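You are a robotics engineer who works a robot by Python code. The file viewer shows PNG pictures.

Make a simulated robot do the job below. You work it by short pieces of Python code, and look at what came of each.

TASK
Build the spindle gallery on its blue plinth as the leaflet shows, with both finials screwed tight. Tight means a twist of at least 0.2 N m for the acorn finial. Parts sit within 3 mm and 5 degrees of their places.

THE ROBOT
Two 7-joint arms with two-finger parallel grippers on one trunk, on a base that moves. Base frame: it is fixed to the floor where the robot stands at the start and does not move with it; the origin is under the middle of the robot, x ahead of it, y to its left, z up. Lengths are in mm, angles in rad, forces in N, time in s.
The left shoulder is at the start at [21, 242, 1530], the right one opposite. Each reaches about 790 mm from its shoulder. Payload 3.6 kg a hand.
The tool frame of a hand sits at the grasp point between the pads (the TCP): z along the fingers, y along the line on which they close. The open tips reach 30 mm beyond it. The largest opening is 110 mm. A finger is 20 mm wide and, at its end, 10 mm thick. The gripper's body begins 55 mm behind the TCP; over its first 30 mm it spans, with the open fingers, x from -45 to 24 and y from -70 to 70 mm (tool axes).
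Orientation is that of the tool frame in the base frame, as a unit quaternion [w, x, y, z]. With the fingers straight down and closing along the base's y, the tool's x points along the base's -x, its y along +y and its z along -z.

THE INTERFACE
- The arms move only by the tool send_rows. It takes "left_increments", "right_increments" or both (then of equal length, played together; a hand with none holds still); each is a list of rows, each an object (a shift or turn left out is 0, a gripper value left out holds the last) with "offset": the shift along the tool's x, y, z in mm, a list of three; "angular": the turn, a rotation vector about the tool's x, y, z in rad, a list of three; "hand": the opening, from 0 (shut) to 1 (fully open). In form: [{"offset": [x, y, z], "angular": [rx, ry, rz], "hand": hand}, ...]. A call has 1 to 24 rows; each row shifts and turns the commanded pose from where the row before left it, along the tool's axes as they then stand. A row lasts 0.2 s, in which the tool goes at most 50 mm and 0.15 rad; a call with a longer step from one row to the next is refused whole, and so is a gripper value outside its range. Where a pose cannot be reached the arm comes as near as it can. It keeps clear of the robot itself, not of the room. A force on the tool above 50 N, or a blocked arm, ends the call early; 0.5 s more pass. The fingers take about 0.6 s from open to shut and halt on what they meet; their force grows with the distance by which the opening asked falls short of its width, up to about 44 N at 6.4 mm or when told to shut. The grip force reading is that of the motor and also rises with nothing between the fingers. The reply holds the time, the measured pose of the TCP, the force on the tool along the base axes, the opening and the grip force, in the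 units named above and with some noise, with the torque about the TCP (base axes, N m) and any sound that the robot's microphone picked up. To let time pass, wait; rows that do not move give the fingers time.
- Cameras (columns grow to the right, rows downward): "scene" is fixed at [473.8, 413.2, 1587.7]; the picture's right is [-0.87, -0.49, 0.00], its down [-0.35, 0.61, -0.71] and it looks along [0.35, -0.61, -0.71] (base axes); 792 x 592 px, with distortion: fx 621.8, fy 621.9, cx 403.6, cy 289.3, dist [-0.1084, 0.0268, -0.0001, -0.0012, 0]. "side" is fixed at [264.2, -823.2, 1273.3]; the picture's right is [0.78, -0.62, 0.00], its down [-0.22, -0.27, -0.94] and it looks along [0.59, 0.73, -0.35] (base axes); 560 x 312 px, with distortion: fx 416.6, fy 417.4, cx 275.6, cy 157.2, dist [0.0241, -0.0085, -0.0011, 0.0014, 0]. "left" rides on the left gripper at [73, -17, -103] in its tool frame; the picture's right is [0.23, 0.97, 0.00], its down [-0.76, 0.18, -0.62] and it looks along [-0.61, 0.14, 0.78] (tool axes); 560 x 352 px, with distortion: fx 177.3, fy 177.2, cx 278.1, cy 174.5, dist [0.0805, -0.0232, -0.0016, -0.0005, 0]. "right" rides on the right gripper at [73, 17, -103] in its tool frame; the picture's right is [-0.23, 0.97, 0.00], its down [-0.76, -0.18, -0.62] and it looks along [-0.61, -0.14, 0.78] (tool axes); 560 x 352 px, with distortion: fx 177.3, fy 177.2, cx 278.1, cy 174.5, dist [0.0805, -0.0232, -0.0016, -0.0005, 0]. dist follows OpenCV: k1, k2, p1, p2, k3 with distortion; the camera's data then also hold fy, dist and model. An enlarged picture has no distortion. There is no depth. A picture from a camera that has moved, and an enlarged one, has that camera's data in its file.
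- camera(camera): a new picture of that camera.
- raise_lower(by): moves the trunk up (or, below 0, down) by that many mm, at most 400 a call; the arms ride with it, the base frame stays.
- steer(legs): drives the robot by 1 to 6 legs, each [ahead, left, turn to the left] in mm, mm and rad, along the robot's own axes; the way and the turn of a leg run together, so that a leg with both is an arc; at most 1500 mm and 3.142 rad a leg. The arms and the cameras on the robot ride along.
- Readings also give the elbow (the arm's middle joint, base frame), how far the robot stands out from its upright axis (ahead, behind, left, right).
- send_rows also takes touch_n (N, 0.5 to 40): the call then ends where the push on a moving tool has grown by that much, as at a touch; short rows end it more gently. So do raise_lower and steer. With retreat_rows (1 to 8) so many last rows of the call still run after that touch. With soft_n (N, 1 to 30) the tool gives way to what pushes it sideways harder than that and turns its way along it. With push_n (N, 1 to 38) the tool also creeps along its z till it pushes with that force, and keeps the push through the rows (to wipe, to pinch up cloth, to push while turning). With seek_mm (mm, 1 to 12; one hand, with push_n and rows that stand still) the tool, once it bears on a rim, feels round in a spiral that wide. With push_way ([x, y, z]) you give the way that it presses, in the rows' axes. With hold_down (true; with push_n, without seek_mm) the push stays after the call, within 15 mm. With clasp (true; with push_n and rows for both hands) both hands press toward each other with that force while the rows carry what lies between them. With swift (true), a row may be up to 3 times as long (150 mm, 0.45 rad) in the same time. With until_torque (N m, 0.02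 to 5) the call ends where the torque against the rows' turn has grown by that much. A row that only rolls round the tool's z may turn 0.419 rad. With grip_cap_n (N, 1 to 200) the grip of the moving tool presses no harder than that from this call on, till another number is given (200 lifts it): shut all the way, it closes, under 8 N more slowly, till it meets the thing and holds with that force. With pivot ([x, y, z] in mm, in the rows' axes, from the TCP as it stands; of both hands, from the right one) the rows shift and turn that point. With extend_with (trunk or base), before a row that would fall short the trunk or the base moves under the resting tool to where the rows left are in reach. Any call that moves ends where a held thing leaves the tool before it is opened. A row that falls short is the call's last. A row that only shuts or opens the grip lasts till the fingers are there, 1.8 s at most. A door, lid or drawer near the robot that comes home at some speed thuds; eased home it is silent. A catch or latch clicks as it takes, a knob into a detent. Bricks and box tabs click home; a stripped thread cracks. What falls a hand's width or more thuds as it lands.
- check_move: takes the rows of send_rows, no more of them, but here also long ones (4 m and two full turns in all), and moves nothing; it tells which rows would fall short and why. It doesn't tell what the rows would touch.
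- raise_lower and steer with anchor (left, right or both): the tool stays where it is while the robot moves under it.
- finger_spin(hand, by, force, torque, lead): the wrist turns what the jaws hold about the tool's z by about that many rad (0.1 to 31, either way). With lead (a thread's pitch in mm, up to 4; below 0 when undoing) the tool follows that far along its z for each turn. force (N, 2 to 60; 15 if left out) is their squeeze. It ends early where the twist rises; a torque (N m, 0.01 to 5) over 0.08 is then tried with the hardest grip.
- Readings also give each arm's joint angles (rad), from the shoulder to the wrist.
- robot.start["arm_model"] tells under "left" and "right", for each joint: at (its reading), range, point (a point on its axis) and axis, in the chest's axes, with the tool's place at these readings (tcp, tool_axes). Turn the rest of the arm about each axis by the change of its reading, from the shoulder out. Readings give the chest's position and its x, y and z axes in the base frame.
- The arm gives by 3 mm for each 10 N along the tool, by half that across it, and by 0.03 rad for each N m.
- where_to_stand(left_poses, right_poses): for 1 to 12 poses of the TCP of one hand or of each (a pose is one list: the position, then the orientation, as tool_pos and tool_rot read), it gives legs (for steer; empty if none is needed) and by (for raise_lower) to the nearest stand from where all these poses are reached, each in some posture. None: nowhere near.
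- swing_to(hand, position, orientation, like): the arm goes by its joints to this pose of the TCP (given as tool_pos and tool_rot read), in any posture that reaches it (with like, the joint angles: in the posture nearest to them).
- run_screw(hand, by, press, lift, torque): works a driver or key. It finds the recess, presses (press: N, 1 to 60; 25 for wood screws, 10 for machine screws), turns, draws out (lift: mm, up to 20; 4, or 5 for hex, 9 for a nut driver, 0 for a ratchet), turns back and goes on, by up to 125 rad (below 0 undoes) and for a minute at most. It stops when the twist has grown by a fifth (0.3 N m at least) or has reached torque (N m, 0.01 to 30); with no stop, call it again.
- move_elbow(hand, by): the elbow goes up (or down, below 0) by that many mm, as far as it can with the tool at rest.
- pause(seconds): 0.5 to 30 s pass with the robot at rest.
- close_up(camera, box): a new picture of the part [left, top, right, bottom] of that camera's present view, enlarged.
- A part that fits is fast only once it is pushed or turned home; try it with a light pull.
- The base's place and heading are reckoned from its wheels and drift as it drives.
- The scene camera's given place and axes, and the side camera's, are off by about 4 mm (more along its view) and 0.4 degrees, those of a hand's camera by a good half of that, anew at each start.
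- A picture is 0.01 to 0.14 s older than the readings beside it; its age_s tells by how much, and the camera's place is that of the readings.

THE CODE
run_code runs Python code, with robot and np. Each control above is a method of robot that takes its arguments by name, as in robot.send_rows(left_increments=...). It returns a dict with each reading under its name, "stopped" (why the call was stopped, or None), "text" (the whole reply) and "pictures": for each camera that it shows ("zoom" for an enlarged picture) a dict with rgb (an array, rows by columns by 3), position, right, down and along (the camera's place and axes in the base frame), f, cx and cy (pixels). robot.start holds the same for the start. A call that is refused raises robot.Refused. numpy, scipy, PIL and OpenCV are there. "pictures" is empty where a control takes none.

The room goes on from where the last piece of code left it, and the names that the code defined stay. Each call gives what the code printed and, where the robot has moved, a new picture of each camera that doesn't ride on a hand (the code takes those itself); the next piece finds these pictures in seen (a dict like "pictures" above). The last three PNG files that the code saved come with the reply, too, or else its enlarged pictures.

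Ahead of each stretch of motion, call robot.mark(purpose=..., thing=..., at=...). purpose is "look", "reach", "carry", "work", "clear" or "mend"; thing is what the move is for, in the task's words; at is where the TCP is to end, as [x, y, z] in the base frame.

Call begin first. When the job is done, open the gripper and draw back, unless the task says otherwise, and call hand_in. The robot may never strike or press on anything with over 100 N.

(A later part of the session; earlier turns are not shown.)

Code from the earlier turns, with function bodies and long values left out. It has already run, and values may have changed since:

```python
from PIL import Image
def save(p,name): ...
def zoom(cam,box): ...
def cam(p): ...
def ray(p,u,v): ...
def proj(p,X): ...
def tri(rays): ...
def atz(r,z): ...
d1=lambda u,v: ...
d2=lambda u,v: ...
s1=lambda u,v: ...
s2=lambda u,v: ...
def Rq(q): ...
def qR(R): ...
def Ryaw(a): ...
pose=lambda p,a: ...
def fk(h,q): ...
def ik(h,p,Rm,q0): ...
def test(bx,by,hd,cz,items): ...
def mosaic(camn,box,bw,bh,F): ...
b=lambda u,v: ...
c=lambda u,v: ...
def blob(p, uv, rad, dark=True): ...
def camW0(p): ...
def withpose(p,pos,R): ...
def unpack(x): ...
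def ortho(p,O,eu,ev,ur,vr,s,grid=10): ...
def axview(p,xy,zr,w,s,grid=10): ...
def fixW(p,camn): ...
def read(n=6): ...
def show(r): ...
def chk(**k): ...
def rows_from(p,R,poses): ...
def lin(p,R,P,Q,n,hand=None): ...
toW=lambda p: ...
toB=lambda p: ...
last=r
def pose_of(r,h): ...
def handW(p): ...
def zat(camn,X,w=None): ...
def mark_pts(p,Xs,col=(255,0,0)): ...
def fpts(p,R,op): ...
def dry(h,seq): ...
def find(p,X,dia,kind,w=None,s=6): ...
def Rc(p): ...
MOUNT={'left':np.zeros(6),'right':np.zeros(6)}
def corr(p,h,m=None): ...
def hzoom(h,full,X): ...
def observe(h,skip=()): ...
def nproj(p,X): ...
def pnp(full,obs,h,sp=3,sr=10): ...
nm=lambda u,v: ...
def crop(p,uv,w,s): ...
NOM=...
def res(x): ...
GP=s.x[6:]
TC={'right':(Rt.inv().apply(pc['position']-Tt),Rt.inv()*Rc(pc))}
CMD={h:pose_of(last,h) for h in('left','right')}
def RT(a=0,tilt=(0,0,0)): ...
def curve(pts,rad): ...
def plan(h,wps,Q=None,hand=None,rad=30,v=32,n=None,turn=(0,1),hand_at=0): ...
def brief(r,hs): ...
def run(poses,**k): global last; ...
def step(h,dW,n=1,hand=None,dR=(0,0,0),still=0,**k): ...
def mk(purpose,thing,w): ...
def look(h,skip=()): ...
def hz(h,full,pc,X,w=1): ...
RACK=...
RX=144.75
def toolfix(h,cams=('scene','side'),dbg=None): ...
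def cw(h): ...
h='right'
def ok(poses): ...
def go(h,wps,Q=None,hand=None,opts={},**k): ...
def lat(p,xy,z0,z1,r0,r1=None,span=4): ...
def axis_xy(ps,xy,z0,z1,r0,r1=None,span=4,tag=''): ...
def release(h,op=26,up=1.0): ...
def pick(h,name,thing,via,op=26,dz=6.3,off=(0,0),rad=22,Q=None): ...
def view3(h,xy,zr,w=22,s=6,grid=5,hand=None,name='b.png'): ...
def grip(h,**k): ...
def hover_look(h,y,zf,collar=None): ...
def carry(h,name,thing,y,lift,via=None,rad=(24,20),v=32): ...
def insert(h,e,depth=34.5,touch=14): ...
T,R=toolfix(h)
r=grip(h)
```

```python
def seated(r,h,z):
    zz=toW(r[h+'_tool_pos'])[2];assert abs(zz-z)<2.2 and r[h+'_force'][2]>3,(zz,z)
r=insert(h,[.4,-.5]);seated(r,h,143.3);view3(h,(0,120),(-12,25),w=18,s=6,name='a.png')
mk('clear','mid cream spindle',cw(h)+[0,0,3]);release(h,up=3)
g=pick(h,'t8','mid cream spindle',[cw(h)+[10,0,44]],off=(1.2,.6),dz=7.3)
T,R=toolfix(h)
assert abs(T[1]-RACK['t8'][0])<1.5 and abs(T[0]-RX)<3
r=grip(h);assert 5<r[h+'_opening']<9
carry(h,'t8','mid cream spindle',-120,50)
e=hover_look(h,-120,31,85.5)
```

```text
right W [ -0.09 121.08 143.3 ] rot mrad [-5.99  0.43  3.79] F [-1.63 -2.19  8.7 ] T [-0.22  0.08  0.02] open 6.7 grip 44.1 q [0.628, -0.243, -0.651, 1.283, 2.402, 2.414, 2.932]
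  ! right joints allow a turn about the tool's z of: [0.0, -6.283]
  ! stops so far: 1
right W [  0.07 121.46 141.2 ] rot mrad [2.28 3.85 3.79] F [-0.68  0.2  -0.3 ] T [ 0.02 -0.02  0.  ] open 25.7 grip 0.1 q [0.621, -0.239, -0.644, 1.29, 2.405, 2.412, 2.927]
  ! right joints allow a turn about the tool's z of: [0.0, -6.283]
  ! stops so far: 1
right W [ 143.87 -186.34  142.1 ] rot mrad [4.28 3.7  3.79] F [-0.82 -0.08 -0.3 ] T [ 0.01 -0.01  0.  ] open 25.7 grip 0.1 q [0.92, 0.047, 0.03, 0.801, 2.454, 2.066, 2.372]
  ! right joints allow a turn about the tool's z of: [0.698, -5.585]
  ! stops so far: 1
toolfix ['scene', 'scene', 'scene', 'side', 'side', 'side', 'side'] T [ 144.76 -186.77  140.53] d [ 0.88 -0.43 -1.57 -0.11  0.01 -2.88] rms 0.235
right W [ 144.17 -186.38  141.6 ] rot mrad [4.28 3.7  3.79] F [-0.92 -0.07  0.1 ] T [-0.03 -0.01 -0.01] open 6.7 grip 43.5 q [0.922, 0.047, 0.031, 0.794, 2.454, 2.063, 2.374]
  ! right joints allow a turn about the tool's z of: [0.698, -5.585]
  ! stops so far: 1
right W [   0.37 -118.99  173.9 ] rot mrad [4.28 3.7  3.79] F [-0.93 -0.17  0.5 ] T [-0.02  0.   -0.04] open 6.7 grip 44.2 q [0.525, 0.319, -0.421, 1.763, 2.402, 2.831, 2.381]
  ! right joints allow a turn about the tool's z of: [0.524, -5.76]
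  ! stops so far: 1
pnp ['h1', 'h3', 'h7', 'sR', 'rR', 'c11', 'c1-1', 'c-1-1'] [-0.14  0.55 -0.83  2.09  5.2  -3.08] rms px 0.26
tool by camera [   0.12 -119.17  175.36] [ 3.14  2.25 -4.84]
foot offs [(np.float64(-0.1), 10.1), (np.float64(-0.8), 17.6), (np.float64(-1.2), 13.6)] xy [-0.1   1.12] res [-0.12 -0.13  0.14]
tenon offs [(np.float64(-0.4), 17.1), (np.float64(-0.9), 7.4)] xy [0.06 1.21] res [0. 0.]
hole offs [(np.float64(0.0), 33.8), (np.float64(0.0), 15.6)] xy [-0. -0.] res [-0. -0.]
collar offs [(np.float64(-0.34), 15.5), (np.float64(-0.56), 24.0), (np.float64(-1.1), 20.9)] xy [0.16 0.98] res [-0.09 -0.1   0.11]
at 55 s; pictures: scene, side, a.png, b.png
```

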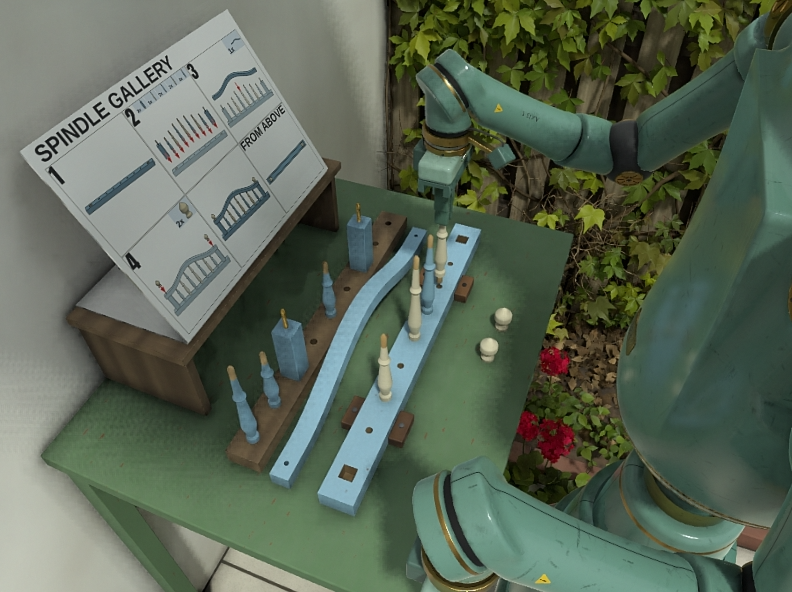

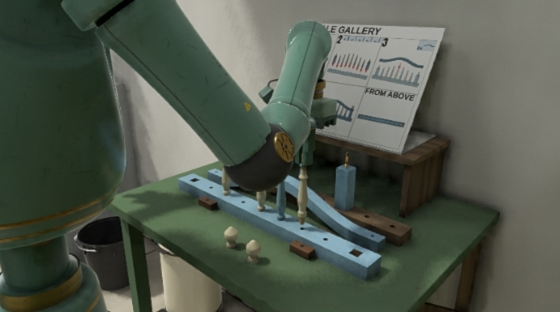

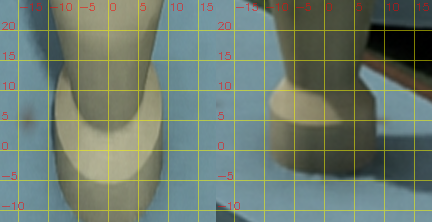

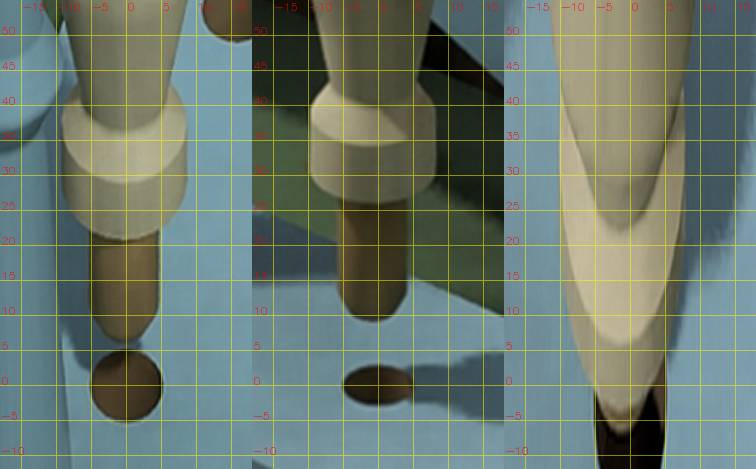

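```python
r=insert(h,[-.5,1.15],33.5);seated(r,h,144.5);view3(h,(0,-120),(-12,25),w=18,s=6,name='a.png')
mk('clear','mid cream spindle',cw(h)+[0,0,3]);release(h,up=3)
g=pick(h,'t5','short blue spindle',[cw(h)+[25,0,38]],off=(1.2,.6),dz=7.3)
T,R=toolfix(h)
assert abs(T[1]-RACK['t5'][0])<1.5 and abs(T[0]-RX)<3
r=grip(h);assert 5<r[h+'_opening']<9
carry(h,'t5','short blue spindle',-180,80,via=[(22,-168,68)],rad=(45,35))
e=hover_look(h,-180,31,72.5)
```

```text
right W [  -0.79 -120.74  144.4 ] rot mrad [ 1.85 -2.14  1.79] F [-0.41  0.67  4.1 ] T [ 0.04 -0.04  0.  ] open 6.7 grip 43.4 q [0.445, 0.225, -0.326, 1.709, 2.367, 2.684, 2.377]
  ! right joints allow a turn about the tool's z of: [1.047, -5.76]
  ! stops so far: 1
right W [  -0.04 -120.44  144.6 ] rot mrad [ 2.   -0.14  1.79] F [ 0.28  0.56 -0.7 ] T [-0.01 -0.01  0.01] open 26.0 grip 0.2 q [0.449, 0.227, -0.33, 1.71, 2.365, 2.69, 2.375]
  ! right joints allow a turn about the tool's z of: [1.047, -5.76]
  ! stops so far: 1
right W [144.89  -0.05 119.3 ] rot mrad [ 2.   -0.14  1.79] F [-0.47  0.27 -0.6 ] T [0.02 0.01 0.01] open 26.0 grip 0.1 q [1.054, -0.274, 0.028, 0.426, 2.433, 1.747, 2.827]
  ! right joints allow a turn about the tool's z of: [0.175, -5.934]
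  ! stops so far: 1
toolfix ['scene', 'scene', 'scene', 'side', 'side', 'side', 'side'] T [144.94   0.24 119.94] d [ 0.05  0.29  0.64 -0.59  0.01 -0.82] rms 0.385
right W [142.71  -0.44 119.2 ] rot mrad [ 2.   -0.14  1.79] F [1.08 0.45 0.1 ] T [ 0.06 -0.04 -0.02] open 6.5 grip 44.3 q [1.063, -0.274, 0.033, 0.408, 2.436, 1.735, 2.834]
  ! right joints allow a turn about the tool's z of: [0.175, -5.934]
  ! stops so far: 1
right W [  -1.86 -178.79  153.9 ] rot mrad [ 0.14  2.   -0.2 ] F [ 0.4  -0.06  1.2 ] T [-0.01 -0.02 -0.01] open 6.5 grip 44.0 q [0.433, 0.33, -0.234, 1.731, 2.412, 2.719, 2.264]
  ! right joints allow a turn about the tool's z of: [0.873, -5.585]
  ! stops so far: 1
pnp ['h3', 'sR', 'c11', 'c1-1', 'c-1-1'] [ 0.59  1.79 -0.67  4.26  6.46 -2.6 ] rms px 0.16
tool by camera [  -0.39 -179.06  154.56] [ 1.01  0.74 -5.86]
foot offs [(np.float64(1.0), 17.4), (np.float64(-1.4), 4.8), (np.float64(-0.84), 4.6)] xy [-1.2   1.02] res [-0.11 -0.13  0.14]
tenon offs [(np.float64(0.7), 14.8), (np.float64(-1.4), 8.7)] xy [-1.    1.01] res [-0.  0.]
hole offs [(np.float64(0.0), 34.5), (np.float64(0.0), 18.3)] xy [-0. -0.] res [-0. -0.]
collar offs [(np.float64(0.5), 8.4), (np.float64(-1.1), 18.5), (np.float64(-3.7), 2.7)] xy [-0.19  2.6 ] res [-0.99 -1.14  1.22]
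at 64 s; pictures: scene, side, a.png, b.png
```

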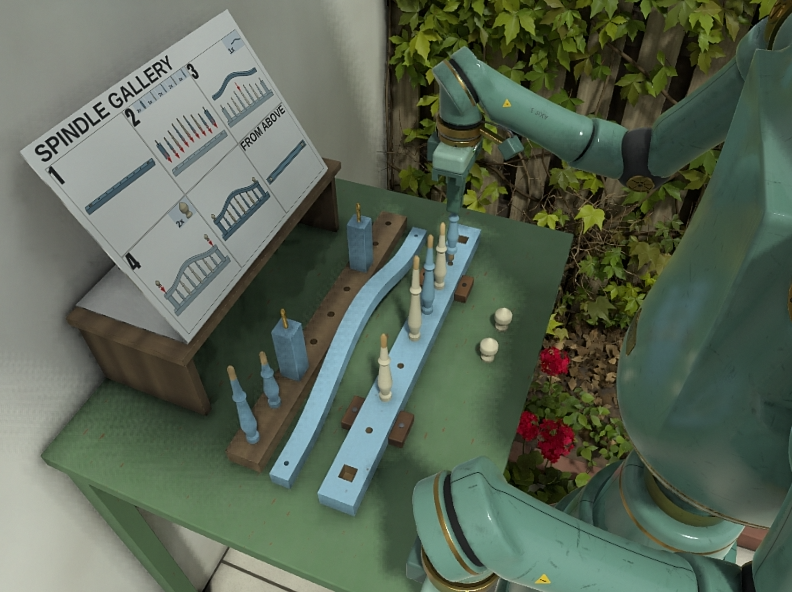

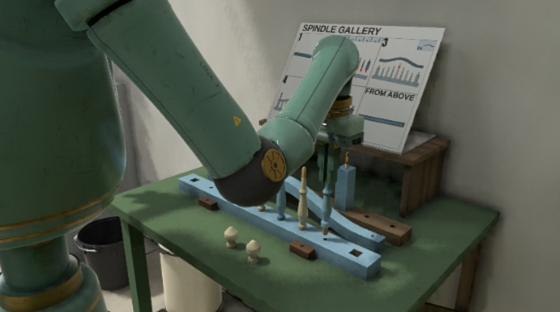

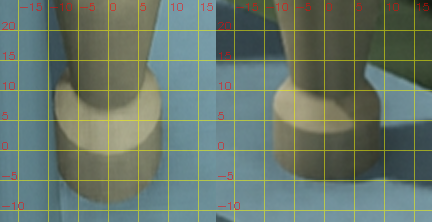

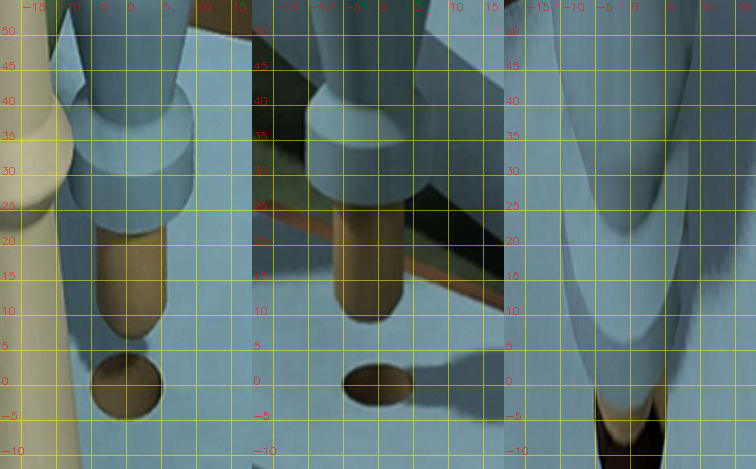

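```python
r=insert(h,[-1.2,1.0],34);seated(r,h,123.7);view3(h,(0,-180),(-12,25),w=18,s=6,name='a.png')
mk('clear','short blue spindle',cw(h)+[0,0,3]);release(h,up=3)
g=np.array([RX+1.2,RACK['P2'][0]+.6,88.]);mk('reach','post',g)
r=go(h,[cw(h)+[25,0,36],g+[0,0,58],g],RT(.004),hand=52,rad=22,v=36,hand_at=.2)
T,R=toolfix(h)
assert abs(T[1]-RACK['P2'][0])<1. and abs(T[0]-RX)<2
r=grip(h);toolfix(h)
```

```text
right W [   1.69 -180.11  123.2 ] rot mrad [-2.    0.14 -0.2 ] F [-0.71  0.    7.7 ] T [ 0.05  0.11 -0.02] open 6.5 grip 44.0 q [0.386, 0.229, -0.145, 1.658, 2.391, 2.564, 2.267]
  ! right joints allow a turn about the tool's z of: [1.047, -5.585]
  ! stops so far: 1
right W [   1.34 -180.47  122.7 ] rot mrad [-2.    0.14 -0.2 ] F [ 0.9  -1.44 -0.6 ] T [0.01 0.01 0.  ] open 25.6 grip 0.1 q [0.382, 0.23, -0.145, 1.662, 2.389, 2.566, 2.265]
  ! right joints allow a turn about the tool's z of: [1.222, -5.585]
  ! stops so far: 1
right W [ 145.46 -124.72   87.1 ] rot mrad [-1.85  2.14 -0.2 ] F [-0.71 -0.71  0.2 ] T [-0.   -0.02  0.01] open 51.6 grip 0.1 q [0.956, -0.082, 0.098, 0.545, 2.471, 1.751, 2.606]
  ! right joints allow a turn about the tool's z of: [0.349, -5.585]
  ! stops so far: 1
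toolfix ['scene', 'scene', 'scene', 'side', 'side', 'side'] T [ 145.41 -124.33   87.09] d [-0.05  0.39 -0.01  0.17 -0.   -0.92] rms 0.315
right W [ 143.48 -124.44   87.1 ] rot mrad [-1.85  2.14 -0.2 ] F [-0.92 -0.78  1.5 ] T [-0.05  0.03  0.04] open 31.2 grip 44.0 q [0.953, -0.082, 0.098, 0.552, 2.47, 1.754, 2.606]
  ! right joints allow a turn about the tool's z of: [0.349, -5.585]
  ! stops so far: 1
toolfix ['scene', 'scene', 'scene', 'side', 'side', 'side'] T [ 144.86 -123.76   87.17] d [ 1.38  0.68  0.07  0.98  0.04 -0.82] rms 0.3
at 71 s; pictures: scene, side, a.png
```

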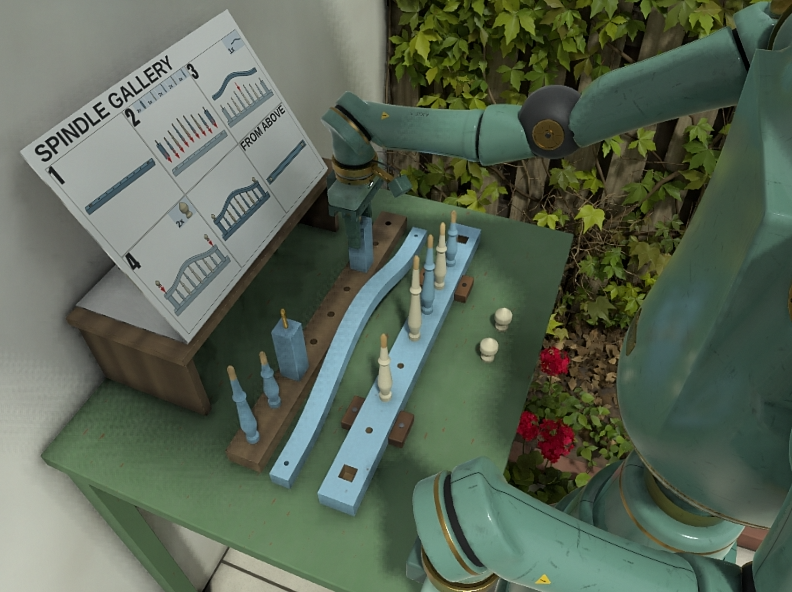

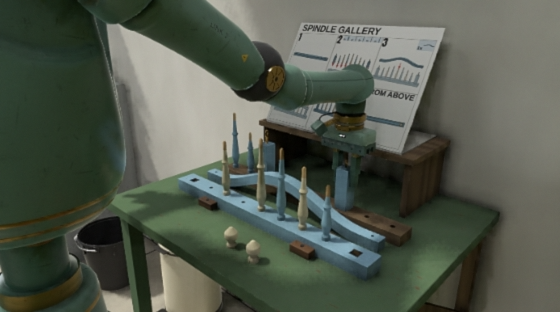

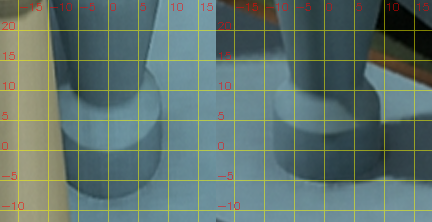

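```python
c0=cw(h);d=np.array([-RX,-250.1-RACK['P2'][0],4]);mk('carry','post',c0+d)
r=go(h,[c0+[0,0,54],c0+[d[0]+22,d[1]+3,54],c0+d+[0,0,33]],rad=[26,24])
full,pc,T,R=look(h);toolfix(h)
ps=view3(h,(0,-250.1),(-15,60),w=30,s=7,hand=(full,pc))
def sq_xy(ps,xy,z0,z1,a,tag='',ch=0):
    m=[]
    for p in ps:
        d=np.array(xy)-p['position'][:2];d/=np.linalg.norm(d);m.append(lat(p,xy,z0,z1,(a-ch)*np.abs(d).sum()+ch))
    A=np.array([k[2] for k in m]);y=np.array([k[0] for k in m]);x=np.linalg.lstsq(A,y,rcond=None)[0];print(tag,[(round(float(k[0]),2),round(float(k[1]),1)) for k in m],x);return x
sq_xy(ps[:2],(0,-250.1),42,58,16,'post',1)
pz=[zat('scene',[0,-250,75]),zat('side',[0,-250,75])];sq_xy(pz,(0,-250.1),70,85,16,'post up',1)
```

```text
right W [  -0.56 -250.52  124.3 ] rot mrad [-1.85  2.14 -0.2 ] F [-0.95 -0.27 -0.2 ] T [-0.01  0.    0.  ] open 31.2 grip 44.1 q [0.377, 0.267, 0.031, 1.616, 2.374, 2.555, 2.077]
  ! right joints allow a turn about the tool's z of: [1.396, -5.411]
  ! stops so far: 1
pnp ['c-1-1'] [-0.42  0.44  0.09  1.23  1.07  0.57] rms px 0.00
tool by camera [  -0.   -250.5   125.33] [-1.16 -4.45 -3.37]
toolfix ['scene', 'scene', 'scene', 'scene', 'side', 'side', 'side', 'side'] T [   0.19 -250.55  124.31] d [ 0.75 -0.02  0.01  0.28  0.02 -2.66] rms 0.33
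post [(-0.8, 2.9), (0.02, 12.5)] [0.72 0.4 ]
post up [(-0.2, 11.1), (0.08, 11.4)] [0.2  0.02]
at 73 s; pictures: scene, side, b.png
```

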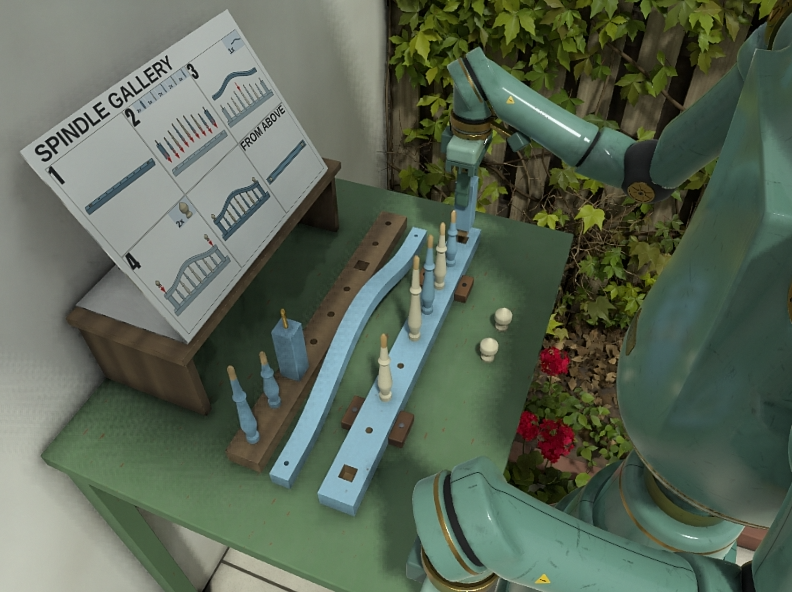

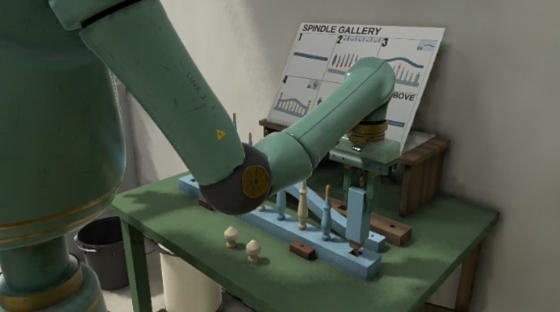

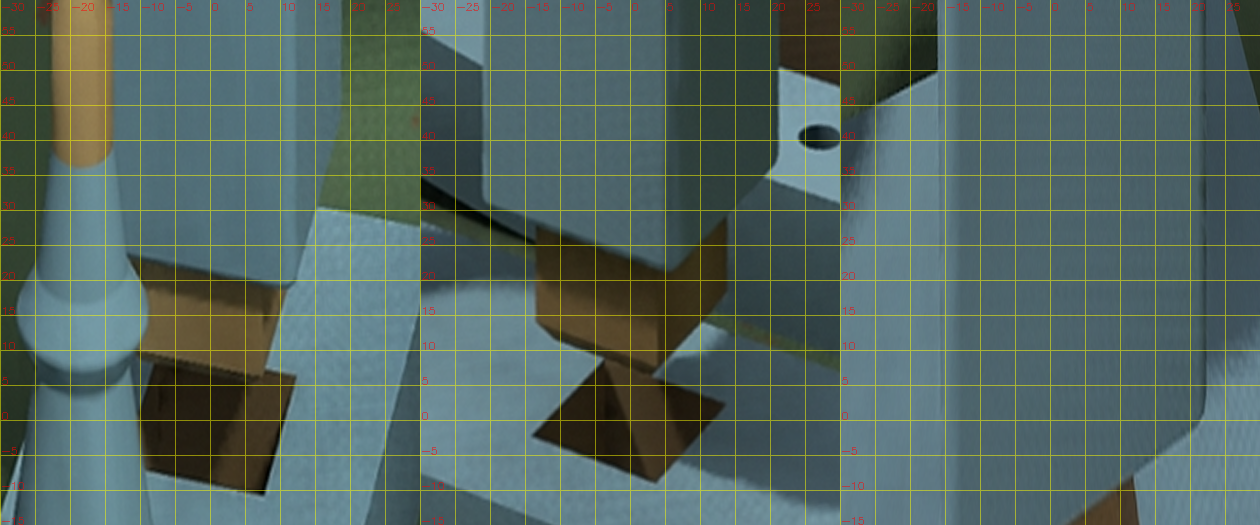

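```python
r=insert(h,[.3,0],35.5);view3(h,(0,-250.1),(-20,30),w=30,s=7);toolfix(h)
```

```text
right W [  -1.33 -250.92   92.3 ] rot mrad [-2.    0.14 -0.2 ] F [-1.16 -1.04  3.1 ] T [0.06 0.03 0.05] open 31.2 grip 43.7 q [0.356, 0.187, 0.099, 1.538, 2.402, 2.375, 2.126]
  ! right joints allow a turn about the tool's z of: [1.222, -5.411]
  ! stops so far: 1
toolfix ['scene', 'scene', 'scene', 'side', 'side', 'side', 'side'] T [  -0.1  -249.81   91.11] d [ 1.23  1.1  -1.19  0.26  0.02 -1.64] rms 0.305
at 75 s; pictures: scene, side, b.png
```

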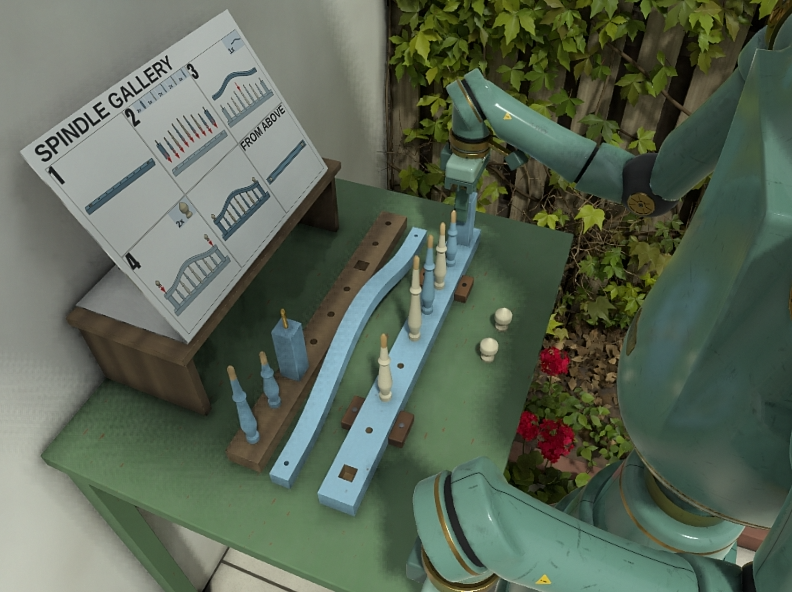

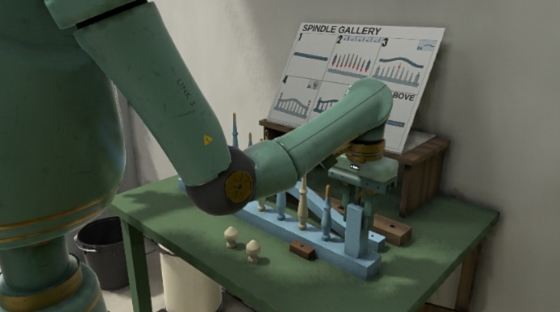

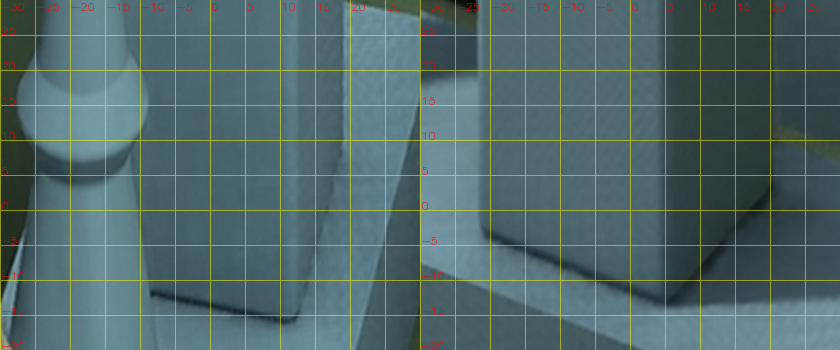

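```python
mk('work','post',[0,-250,91])
r=step(h,[0,0,-9.5],n=3,still=2);toolfix(h);zd1=zat('side',[0,-250,10])
r=step(h,[0,0,12.3],n=3,still=2);toolfix(h);zd=zat('side',[0,-250,10])
Image.fromarray(np.hstack([axview(z,(0,-250),(-20,15),26,10,5) for z in(zd1,zd)])).save('b.png')
```

```text
right W [  -1.31 -250.82   92.2 ] rot mrad [-2.    0.14 -0.2 ] F [-3.12 -2.68 24.9 ] T [0.12 0.25 0.04] open 31.2 grip 43.5 q [0.36, 0.182, 0.105, 1.529, 2.396, 2.37, 2.122]
  ! right joints allow a turn about the tool's z of: [1.222, -5.411]
  ! stops so far: 1
toolfix ['scene', 'scene', 'scene', 'side', 'side', 'side', 'side'] T [  -0.1  -249.73   91.09] d [ 1.21  1.09 -1.11  0.15  0.02 -2.46] rms 0.375
right W [  -1.98 -249.81   91.6 ] rot mrad [-4.42 -5.7   1.79] F [ 1.77 -1.07 -0.5 ] T [-0.08 -0.2   0.  ] open 31.2 grip 44.1 q [0.349, 0.182, 0.105, 1.555, 2.389, 2.381, 2.119]
  ! right joints allow a turn about the tool's z of: [1.222, -5.411]
  ! stops so far: 1
toolfix ['scene', 'side', 'side', 'side', 'side'] T [  -4.14 -252.05   94.17] d [ -2.16  -2.24   2.57  -0.81  -0.03 -11.61] rms 0.38
at 78 s; pictures: scene, side, b.png
```

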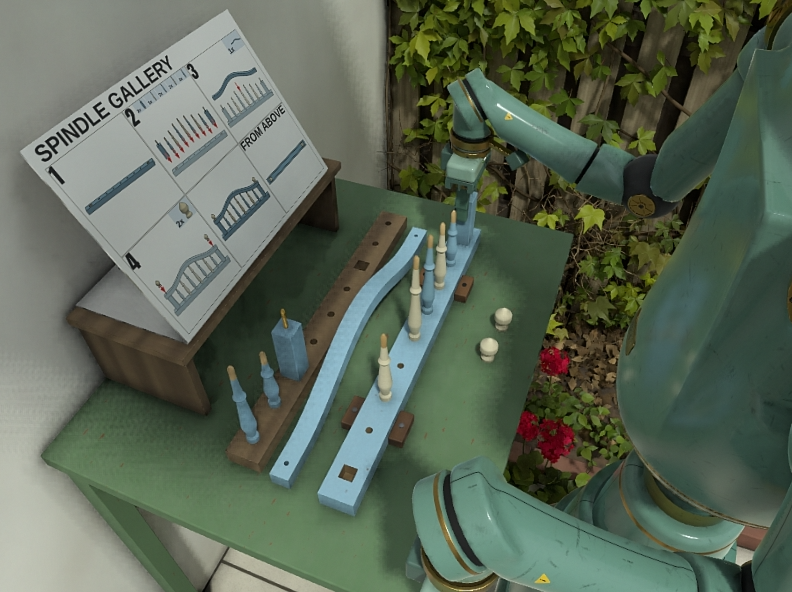

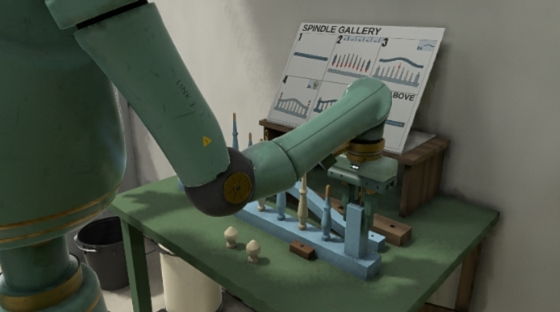

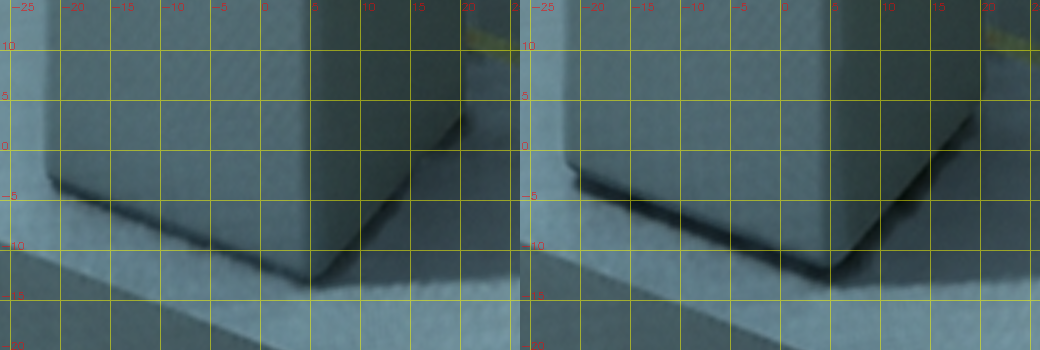

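```python
r=step(h,[.3,0,-4],n=2)
mk('clear','post',cw(h)+[0,0,2]);release(h,op=52,up=2)
MOUNT['left']=np.zeros(6);TC['left']=NOM['left']
g=np.array([RX+.5,RACK['t1'][0],195.]);mk('reach','long blue spindle',g-[0,0,32])
PR=plan('right',[cw('right')+[0,0,95],[95,-225,205]],RT(np.pi/2),hand=52,rad=25,n=22,turn=(.36,1))
PL=plan('left',[[-20,330,200],g],RT(0),hand=26,rad=120,n=22)
mx=lambda h,P:(max(np.linalg.norm(r['offset']) for r in rows_from(*CMD[h],P)),max(np.linalg.norm(r['angular']) for r in rows_from(*CMD[h],P)))
print(mx('right',PR),mx('left',PL),ok({'left':PL,'right':PR}))
```

```text
right W [  -0.62 -248.8    92.4 ] rot mrad [-6.13 -1.56 -0.2 ] F [ 1.72 -2.07  4.9 ] T [-0.13 -0.01  0.04] open 31.2 grip 44.2 q [0.354, 0.178, 0.106, 1.543, 2.386, 2.375, 2.119]
  ! right joints allow a turn about the tool's z of: [1.222, -5.411]
  ! stops so far: 1
right W [  -0.94 -248.95   89.9 ] rot mrad [ 2.14  1.85 -0.2 ] F [-0.1  -0.69 -0.2 ] T [-0.02  0.02  0.  ] open 52.1 grip 0.1 q [0.354, 0.176, 0.11, 1.538, 2.391, 2.377, 2.115]
  ! right joints allow a turn about the tool's z of: [1.222, -5.411]
  ! stops so far: 1
(np.float64(12.57591064591743), np.float64(0.16645739525607897)) (np.float64(25.602411055537942), np.float64(0.0011168490426059375)) True
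at 79 s; pictures: scene, side
```

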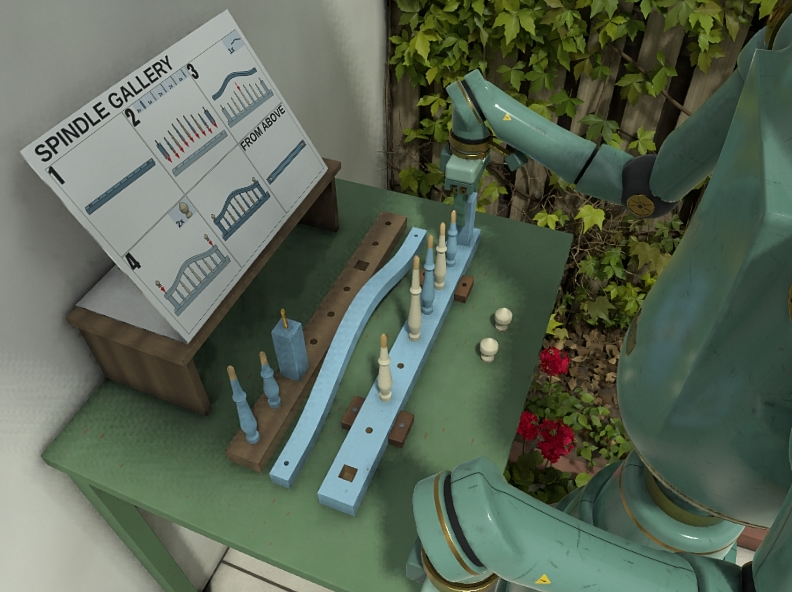

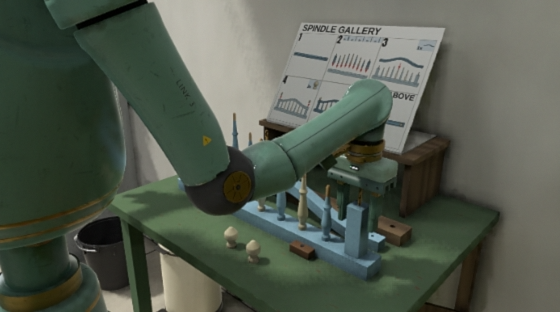

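```python
PR=plan('right',[cw('right')+[0,0,97],[95,-225,205]],RT(1.1),hand=52,rad=25,n=19,turn=(.36,1))
PL=plan('left',[[-20,330,200],g],RT(0),hand=26,rad=120,n=19)
assert mx('right',PR)[1]<.15 and ok({'left':PL,'right':PR})
r=run({'left':PL,'right':PR});h='left'
toolfix(h,dbg='a.png')
full,pc,T,R=look(h)
z=hz(h,full,pc,[RX,247.7,160],2);Image.fromarray(mark_pts(z,[[RX,247.6,156.7],[RX,247.6,-4],T+R.apply([0,0,30])])).resize((1120,704)).save('b.png')
```

```text
left W [144.39 248.82 194.2 ] rot mrad [ 2.   -0.14  3.79] F [ 0.79 -0.12  0.1 ] T [-0.04  0.04  0.04] open 26.2 grip 0.0 q [1.037, 0.15, -0.684, 0.956, 1.403, -2.175, 1.227]
right W [  94.23 -224.79  205.2 ] rot mrad [   0.3     4.2  1095.42] F [ 0.64  0.21 -0.5 ] T [-0.01  0.    0.02] open 52.1 grip 0.0 q [0.798, 0.363, -0.29, 1.29, 2.615, 2.55, 1.18]
  ! left joints allow a turn about the tool's z of: [4.189, -2.269]
  ! right joints allow a turn about the tool's z of: [2.443, -4.363]
  ! stops so far: 1
toolfix ['scene', 'scene'] T [144.8  248.8  195.15] d [ 0.41 -0.02  0.95 -0.02  0.03 -1.15] rms 0.12
pnp ['rL'] [ 0.05  1.28  0.14  4.38 -0.18  0.16] rms px 0.00
tool by camera [144.88 250.07 195.24] [ 7.3  -0.98  5.13]
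at 83 s; pictures: scene, side, a.png, b.png
```

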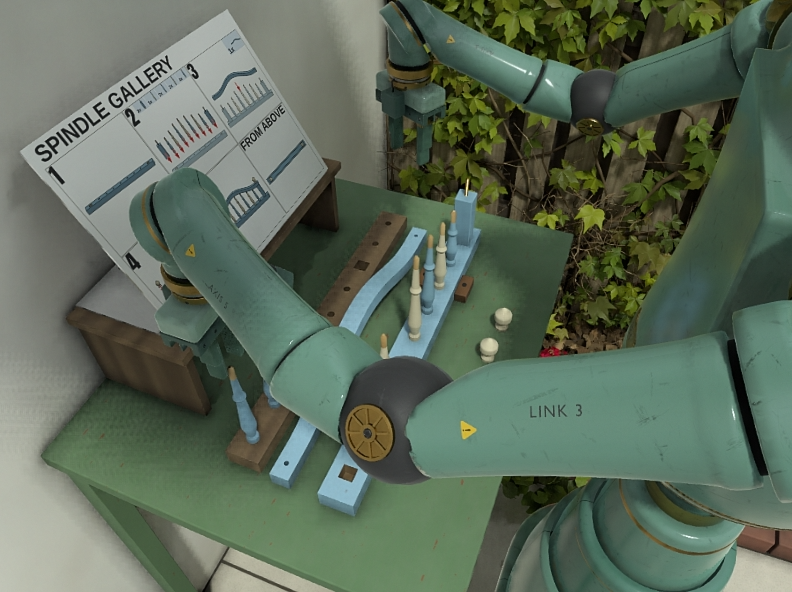

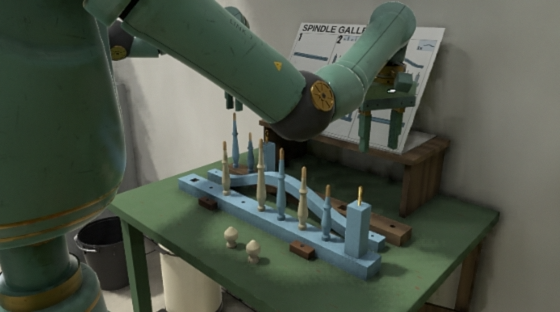

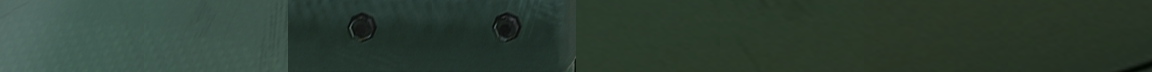

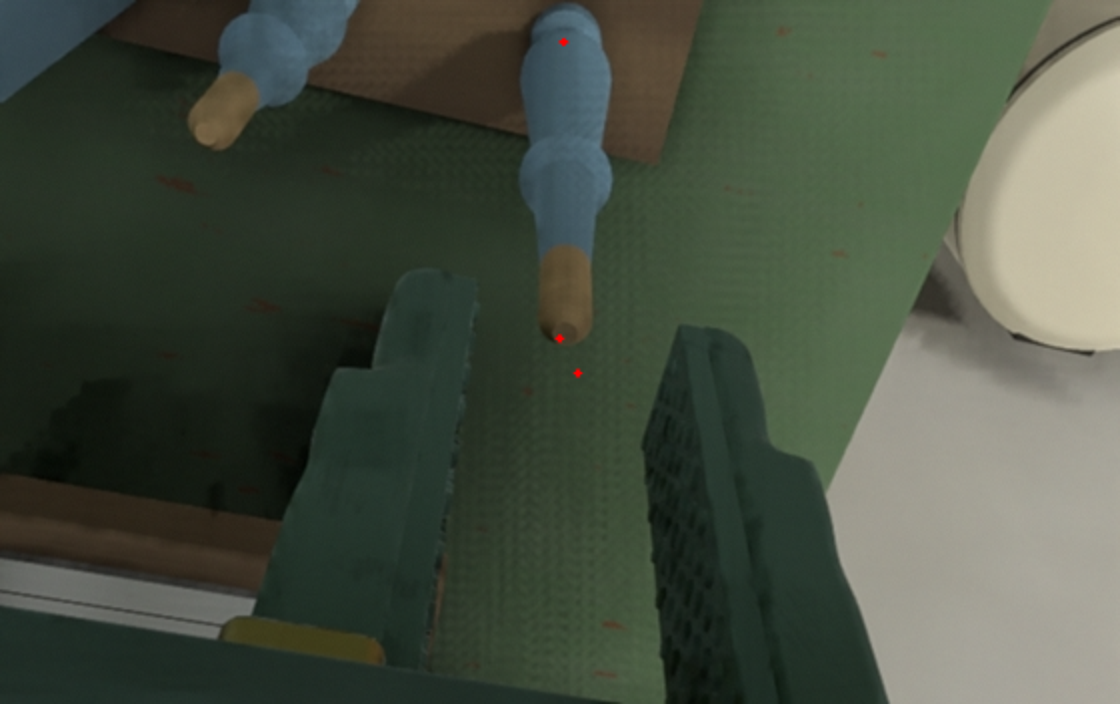

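```python
ZL=z;LPAD=[(((479-.5)/2,(279-.5)/2),(GP[0],-(13.1+.8),30)),(((680-.5)/2,(324-.5)/2),(GP[0],13.9,30)),(((641-.5)/2,(440-.5)/2),(-GP[0],13.9,30))]
P=plan(h,[cw(h)+[0.3,-1.3,-31.8]]);P.append((P[-1][0],P[-1][1],0))
r=run({h:P});assert 5<r[h+'_opening']<9
toolfix(h)
carry(h,'t1','long blue spindle',60,70,via=[(32,70,74)],rad=(40,30))
e=hover_look(h,60,31,100)
```

```text
left W [144.81 247.54 164.5 ] rot mrad [ 3.99 -0.29  3.79] F [-0.13 -0.18  0.8 ] T [-0.   -0.03  0.  ] open 6.8 grip 43.8 q [1.016, 0.133, -0.707, 0.881, 1.319, -2.044, 1.131]
  ! left joints allow a turn about the tool's z of: [4.014, -1.92]
  ! stops so far: 1
toolfix ['scene', 'scene', 'side'] T [145.88 247.35 163.28] d [ 1.07 -0.19 -1.22 -0.08  0.02 -1.88] rms 0.185
left W [  0.13  57.28 198.2 ] rot mrad [ 2.   -0.14  3.79] F [-0.23 -0.17  0.2 ] T [-0.01 -0.01  0.01] open 6.8 grip 44.3 q [0.909, -0.037, -0.995, 1.396, 1.649, -2.433, 2.019]
  ! left joints allow a turn about the tool's z of: [4.887, -1.047]
  ! stops so far: 1
pnp ['h1', 'sL', 'rL', 'rR', 'c1-1', 'c-11', 'c-1-1'] [ 0.26  3.32  2.27  2.65 -2.78 -4.28] rms px 0.39
tool by camera [  0.68  60.42 199.68] [ 7.65 -1.06 -0.84]
foot offs [(np.float64(0.2), 2.0), (np.float64(0.94), 15.1), (np.float64(1.0), 4.4)] xy [ 0.23 -1.04] res [-0.04 -0.07  0.06]
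tenon offs [(np.float64(0.6), 1.9), (np.float64(0.8), 5.9)] xy [-0.12 -1.33] res [-0. -0.]
hole offs [(np.float64(0.2), 4.9), (np.float64(0.04), 13.6)] xy [-0.13 -0.21] res [-0. -0.]
collar offs [(np.float64(-1.94), 0.6), (np.float64(1.24), 22.8), (np.float64(1.0), 5.7)] xy [ 0.94 -0.8 ] res [-0.  0.]
at 89 s; pictures: scene, side, b.png
```

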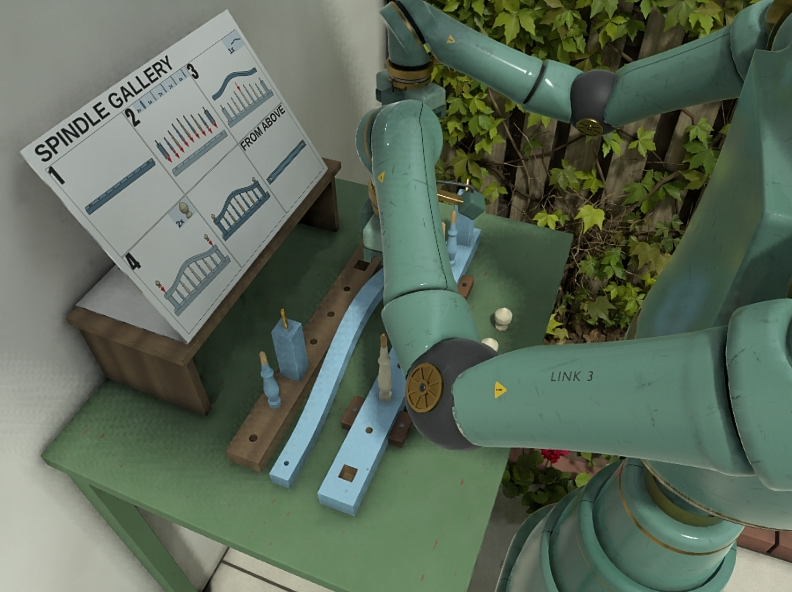

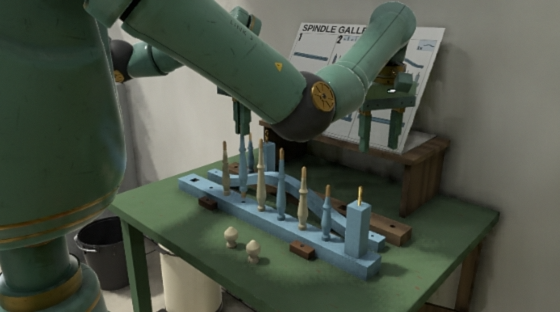

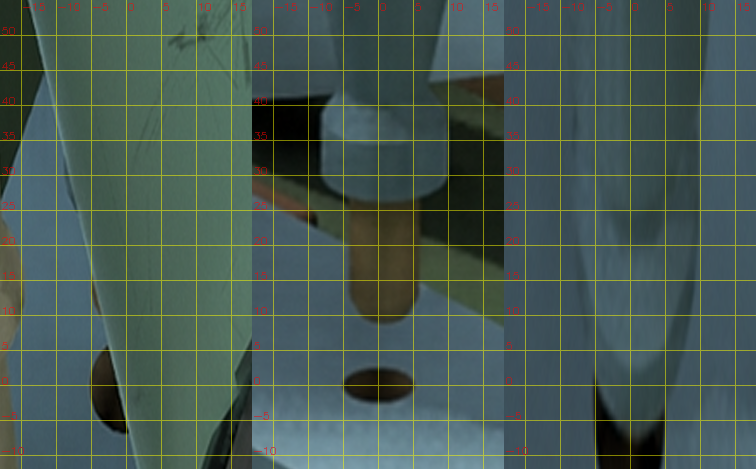

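```python
r=insert(h,[-.1,-1.1],34);seated(r,h,167.5);view3(h,(0,60),(-12,25),w=18,s=6,name='a.png')
mk('clear','long blue spindle',cw(h)+[0,0,3]);release(h,up=3)
g=pick(h,'t2','short blue spindle',[cw(h)+[25,0,38]],off=(0,-.8),dz=7)
T,R=toolfix(h) or (toW(last['left_tool_pos']),None)
assert abs(T[1]-RACK['t2'][0])<1.5 and abs(T[0]-RX)<3
r=grip(h);assert 5<r[h+'_opening']<9
carry(h,'t2','short blue spindle',180,48)
e=hover_look(h,180,31,72.5)
```

```text
left W [  0.81  58.49 167.3 ] rot mrad [ 3.85 -2.28  5.78] F [-0.82  1.33  6.  ] T [ 0.06 -0.03  0.03] open 6.8 grip 43.5 q [0.857, -0.042, -0.997, 1.349, 1.51, -2.32, 1.899]
  ! left joints allow a turn about the tool's z of: [4.887, -1.047]
  ! stops so far: 1
left W [  0.63  58.62 166.7 ] rot mrad [ 3.85 -2.28  5.78] F [-0.26 -0.37 -0.2 ] T [ 0.01 -0.02  0.02] open 25.6 grip 0.0 q [0.859, -0.04, -0.997, 1.349, 1.511, -2.32, 1.899]
  ! left joints allow a turn about the tool's z of: [4.887, -1.047]
  ! stops so far: 1
left W [143.47 184.78 118.8 ] rot mrad [ 3.85 -2.28  3.79] F [ 0.3  -0.04 -0.4 ] T [ 0.01 -0.02  0.01] open 25.6 grip 0.1 q [1.087, -0.04, -0.867, 0.564, 1.239, -1.745, 1.018]
  ! left joints allow a turn about the tool's z of: [4.014, -2.094]
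  ! stops so far: 1
toolfix ['scene', 'scene', 'side', 'side'] T [145.16 185.05 119.1 ] d [ 1.69  0.27  0.3   0.07  0.05 -0.29] rms 0.145
left W [143.92 184.41 119.7 ] rot mrad [ 3.85 -2.28  3.79] F [-0.41  0.67 -0.7 ] T [ 0.04  0.04 -0.04] open 6.7 grip 44.4 q [1.084, -0.038, -0.867, 0.571, 1.241, -1.751, 1.023]
  ! left joints allow a turn about the tool's z of: [4.014, -2.094]
  ! stops so far: 1
left W [ -2.11 180.89 153.6 ] rot mrad [ 1.85 -2.14  3.79] F [-0.06  0.31  1.  ] T [ 0.01 -0.01 -0.01] open 6.7 grip 44.3 q [0.745, 0.281, -0.901, 1.637, 1.602, -2.356, 1.827]
  ! left joints allow a turn about the tool's z of: [4.712, -1.047]
  ! stops so far: 1
pnp ['sL', 'rL', 'c11', 'c-11'] [ 1.38  2.35  1.17  3.79  2.79 -3.84] rms px 0.06
tool by camera [  0.38 181.65 156.61] [ 6.31  0.99 -0.88]
foot offs [(np.float64(-1.54), 1.6), (np.float64(0.24), 6.1), (np.float64(-0.2), 2.9)] xy [1.17 0.71] res [ 0.18  0.26 -0.24]
tenon offs [(np.float64(-1.4), 0.7), (np.float64(0.16), 11.7)] xy [ 0.13 -0.1 ] res [-0.]
hole offs [(np.float64(3.9), 1.6), (np.float64(-0.04), 14.8)] xy [-2.65 -3.41] res [-0. -0.]
collar offs [(np.float64(-4.0), 2.7), (np.float64(0.34), 23.4), (np.float64(-0.24), 1.7)] xy [2.91 1.75] res [ 0.61  0.91 -0.85]
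at 97 s; pictures: scene, side, a.png, b.png
```

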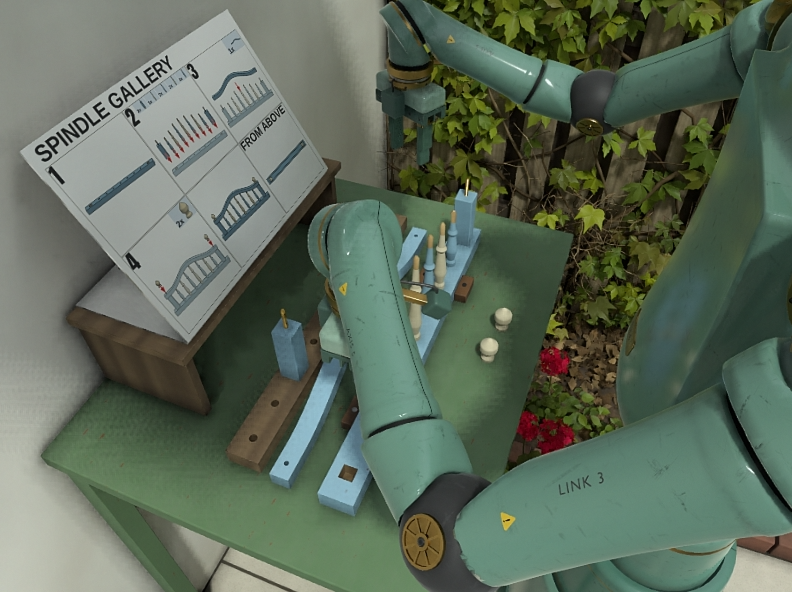

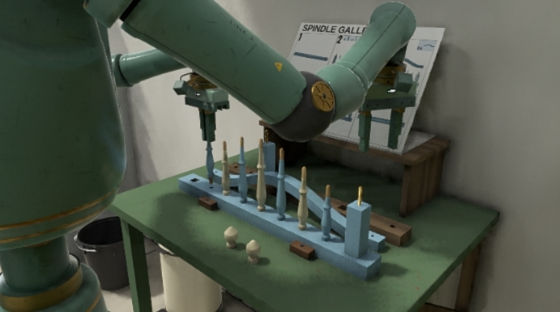

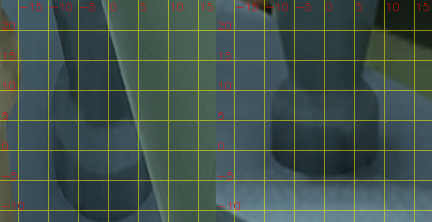

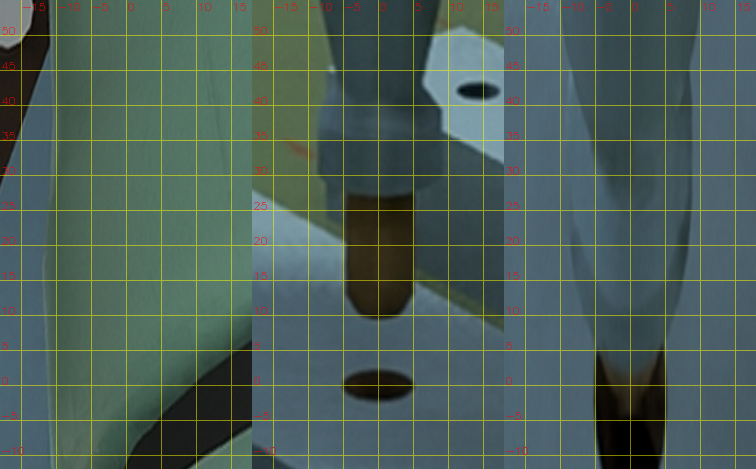

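```python
r=insert(h,[.3,.1],34);seated(r,h,123.5);view3(h,(0,180),(-12,25),w=18,s=6,name='a.png')
mk('clear','short blue spindle',cw(h)+[0,0,3]);release(h,up=3)
g=np.array([RX-2,RACK['P1'][0]-.3,91.]);mk('reach','post',g)
r=go(h,[cw(h)+[25,0,36],g+[0,0,58],g],RT(-.002,(-.003,-.2,0)),hand=52,rad=22,v=36,hand_at=.2,turn=(.2,.85))
T,R=toolfix(h,dbg='b.png') or (toW(last['left_tool_pos']),None)
full,pc,T2,R2=look(h)
z=hz(h,full,pc,[RX,124,90],2);Image.fromarray(mark_pts(z,[[RX,124,132],[RX,124,96],T2+R2.apply([0,0,30])])).resize((1120,704)).save('c.png')
```

```text
left W [ -1.73 179.32 125.  ] rot mrad [0.   0.   3.79] F [-0.76  0.31  8.8 ] T [0.1  0.16 0.01] open 6.7 grip 43.9 q [0.696, 0.262, -0.897, 1.567, 1.464, -2.243, 1.703]
  ! left joints allow a turn about the tool's z of: [4.712, -1.571]
  ! stops so far: 1
left W [ -0.95 179.1  122.6 ] rot mrad [0.   0.   3.79] F [ 0.34 -0.45  0.  ] T [-0.02  0.    0.01] open 25.7 grip 0.1 q [0.696, 0.262, -0.899, 1.569, 1.466, -2.243, 1.705]
  ! left joints allow a turn about the tool's z of: [4.712, -1.571]
  ! stops so far: 1
left W [141.47 125.15  91.5 ] rot mrad [  -2.17 -196.59    0.38] F [-0.35 -0.35  0.1 ] T [ 0.01 -0.    0.  ] open 51.6 grip 0.0 q [1.004, -0.11, -0.955, 0.632, 1.005, -1.492, 1.087]
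  ! left joints allow a turn about the tool's z of: [4.189, -2.094]
  ! stops so far: 1
toolfix ['scene', 'side', 'side', 'side'] T [143.71 124.66  91.2 ] d [ 2.24 -0.49 -0.3   0.27  0.04 -1.98] rms 1.755
pnp ['rL'] [ 0.31  1.43  1.24  5.16 -1.09 -0.02] rms px 0.00
tool by camera [142.68 125.49  94.52] [   4.07 -198.44   -0.74]
at 103 s; pictures: scene, side, a.png, b.png, c.png
```

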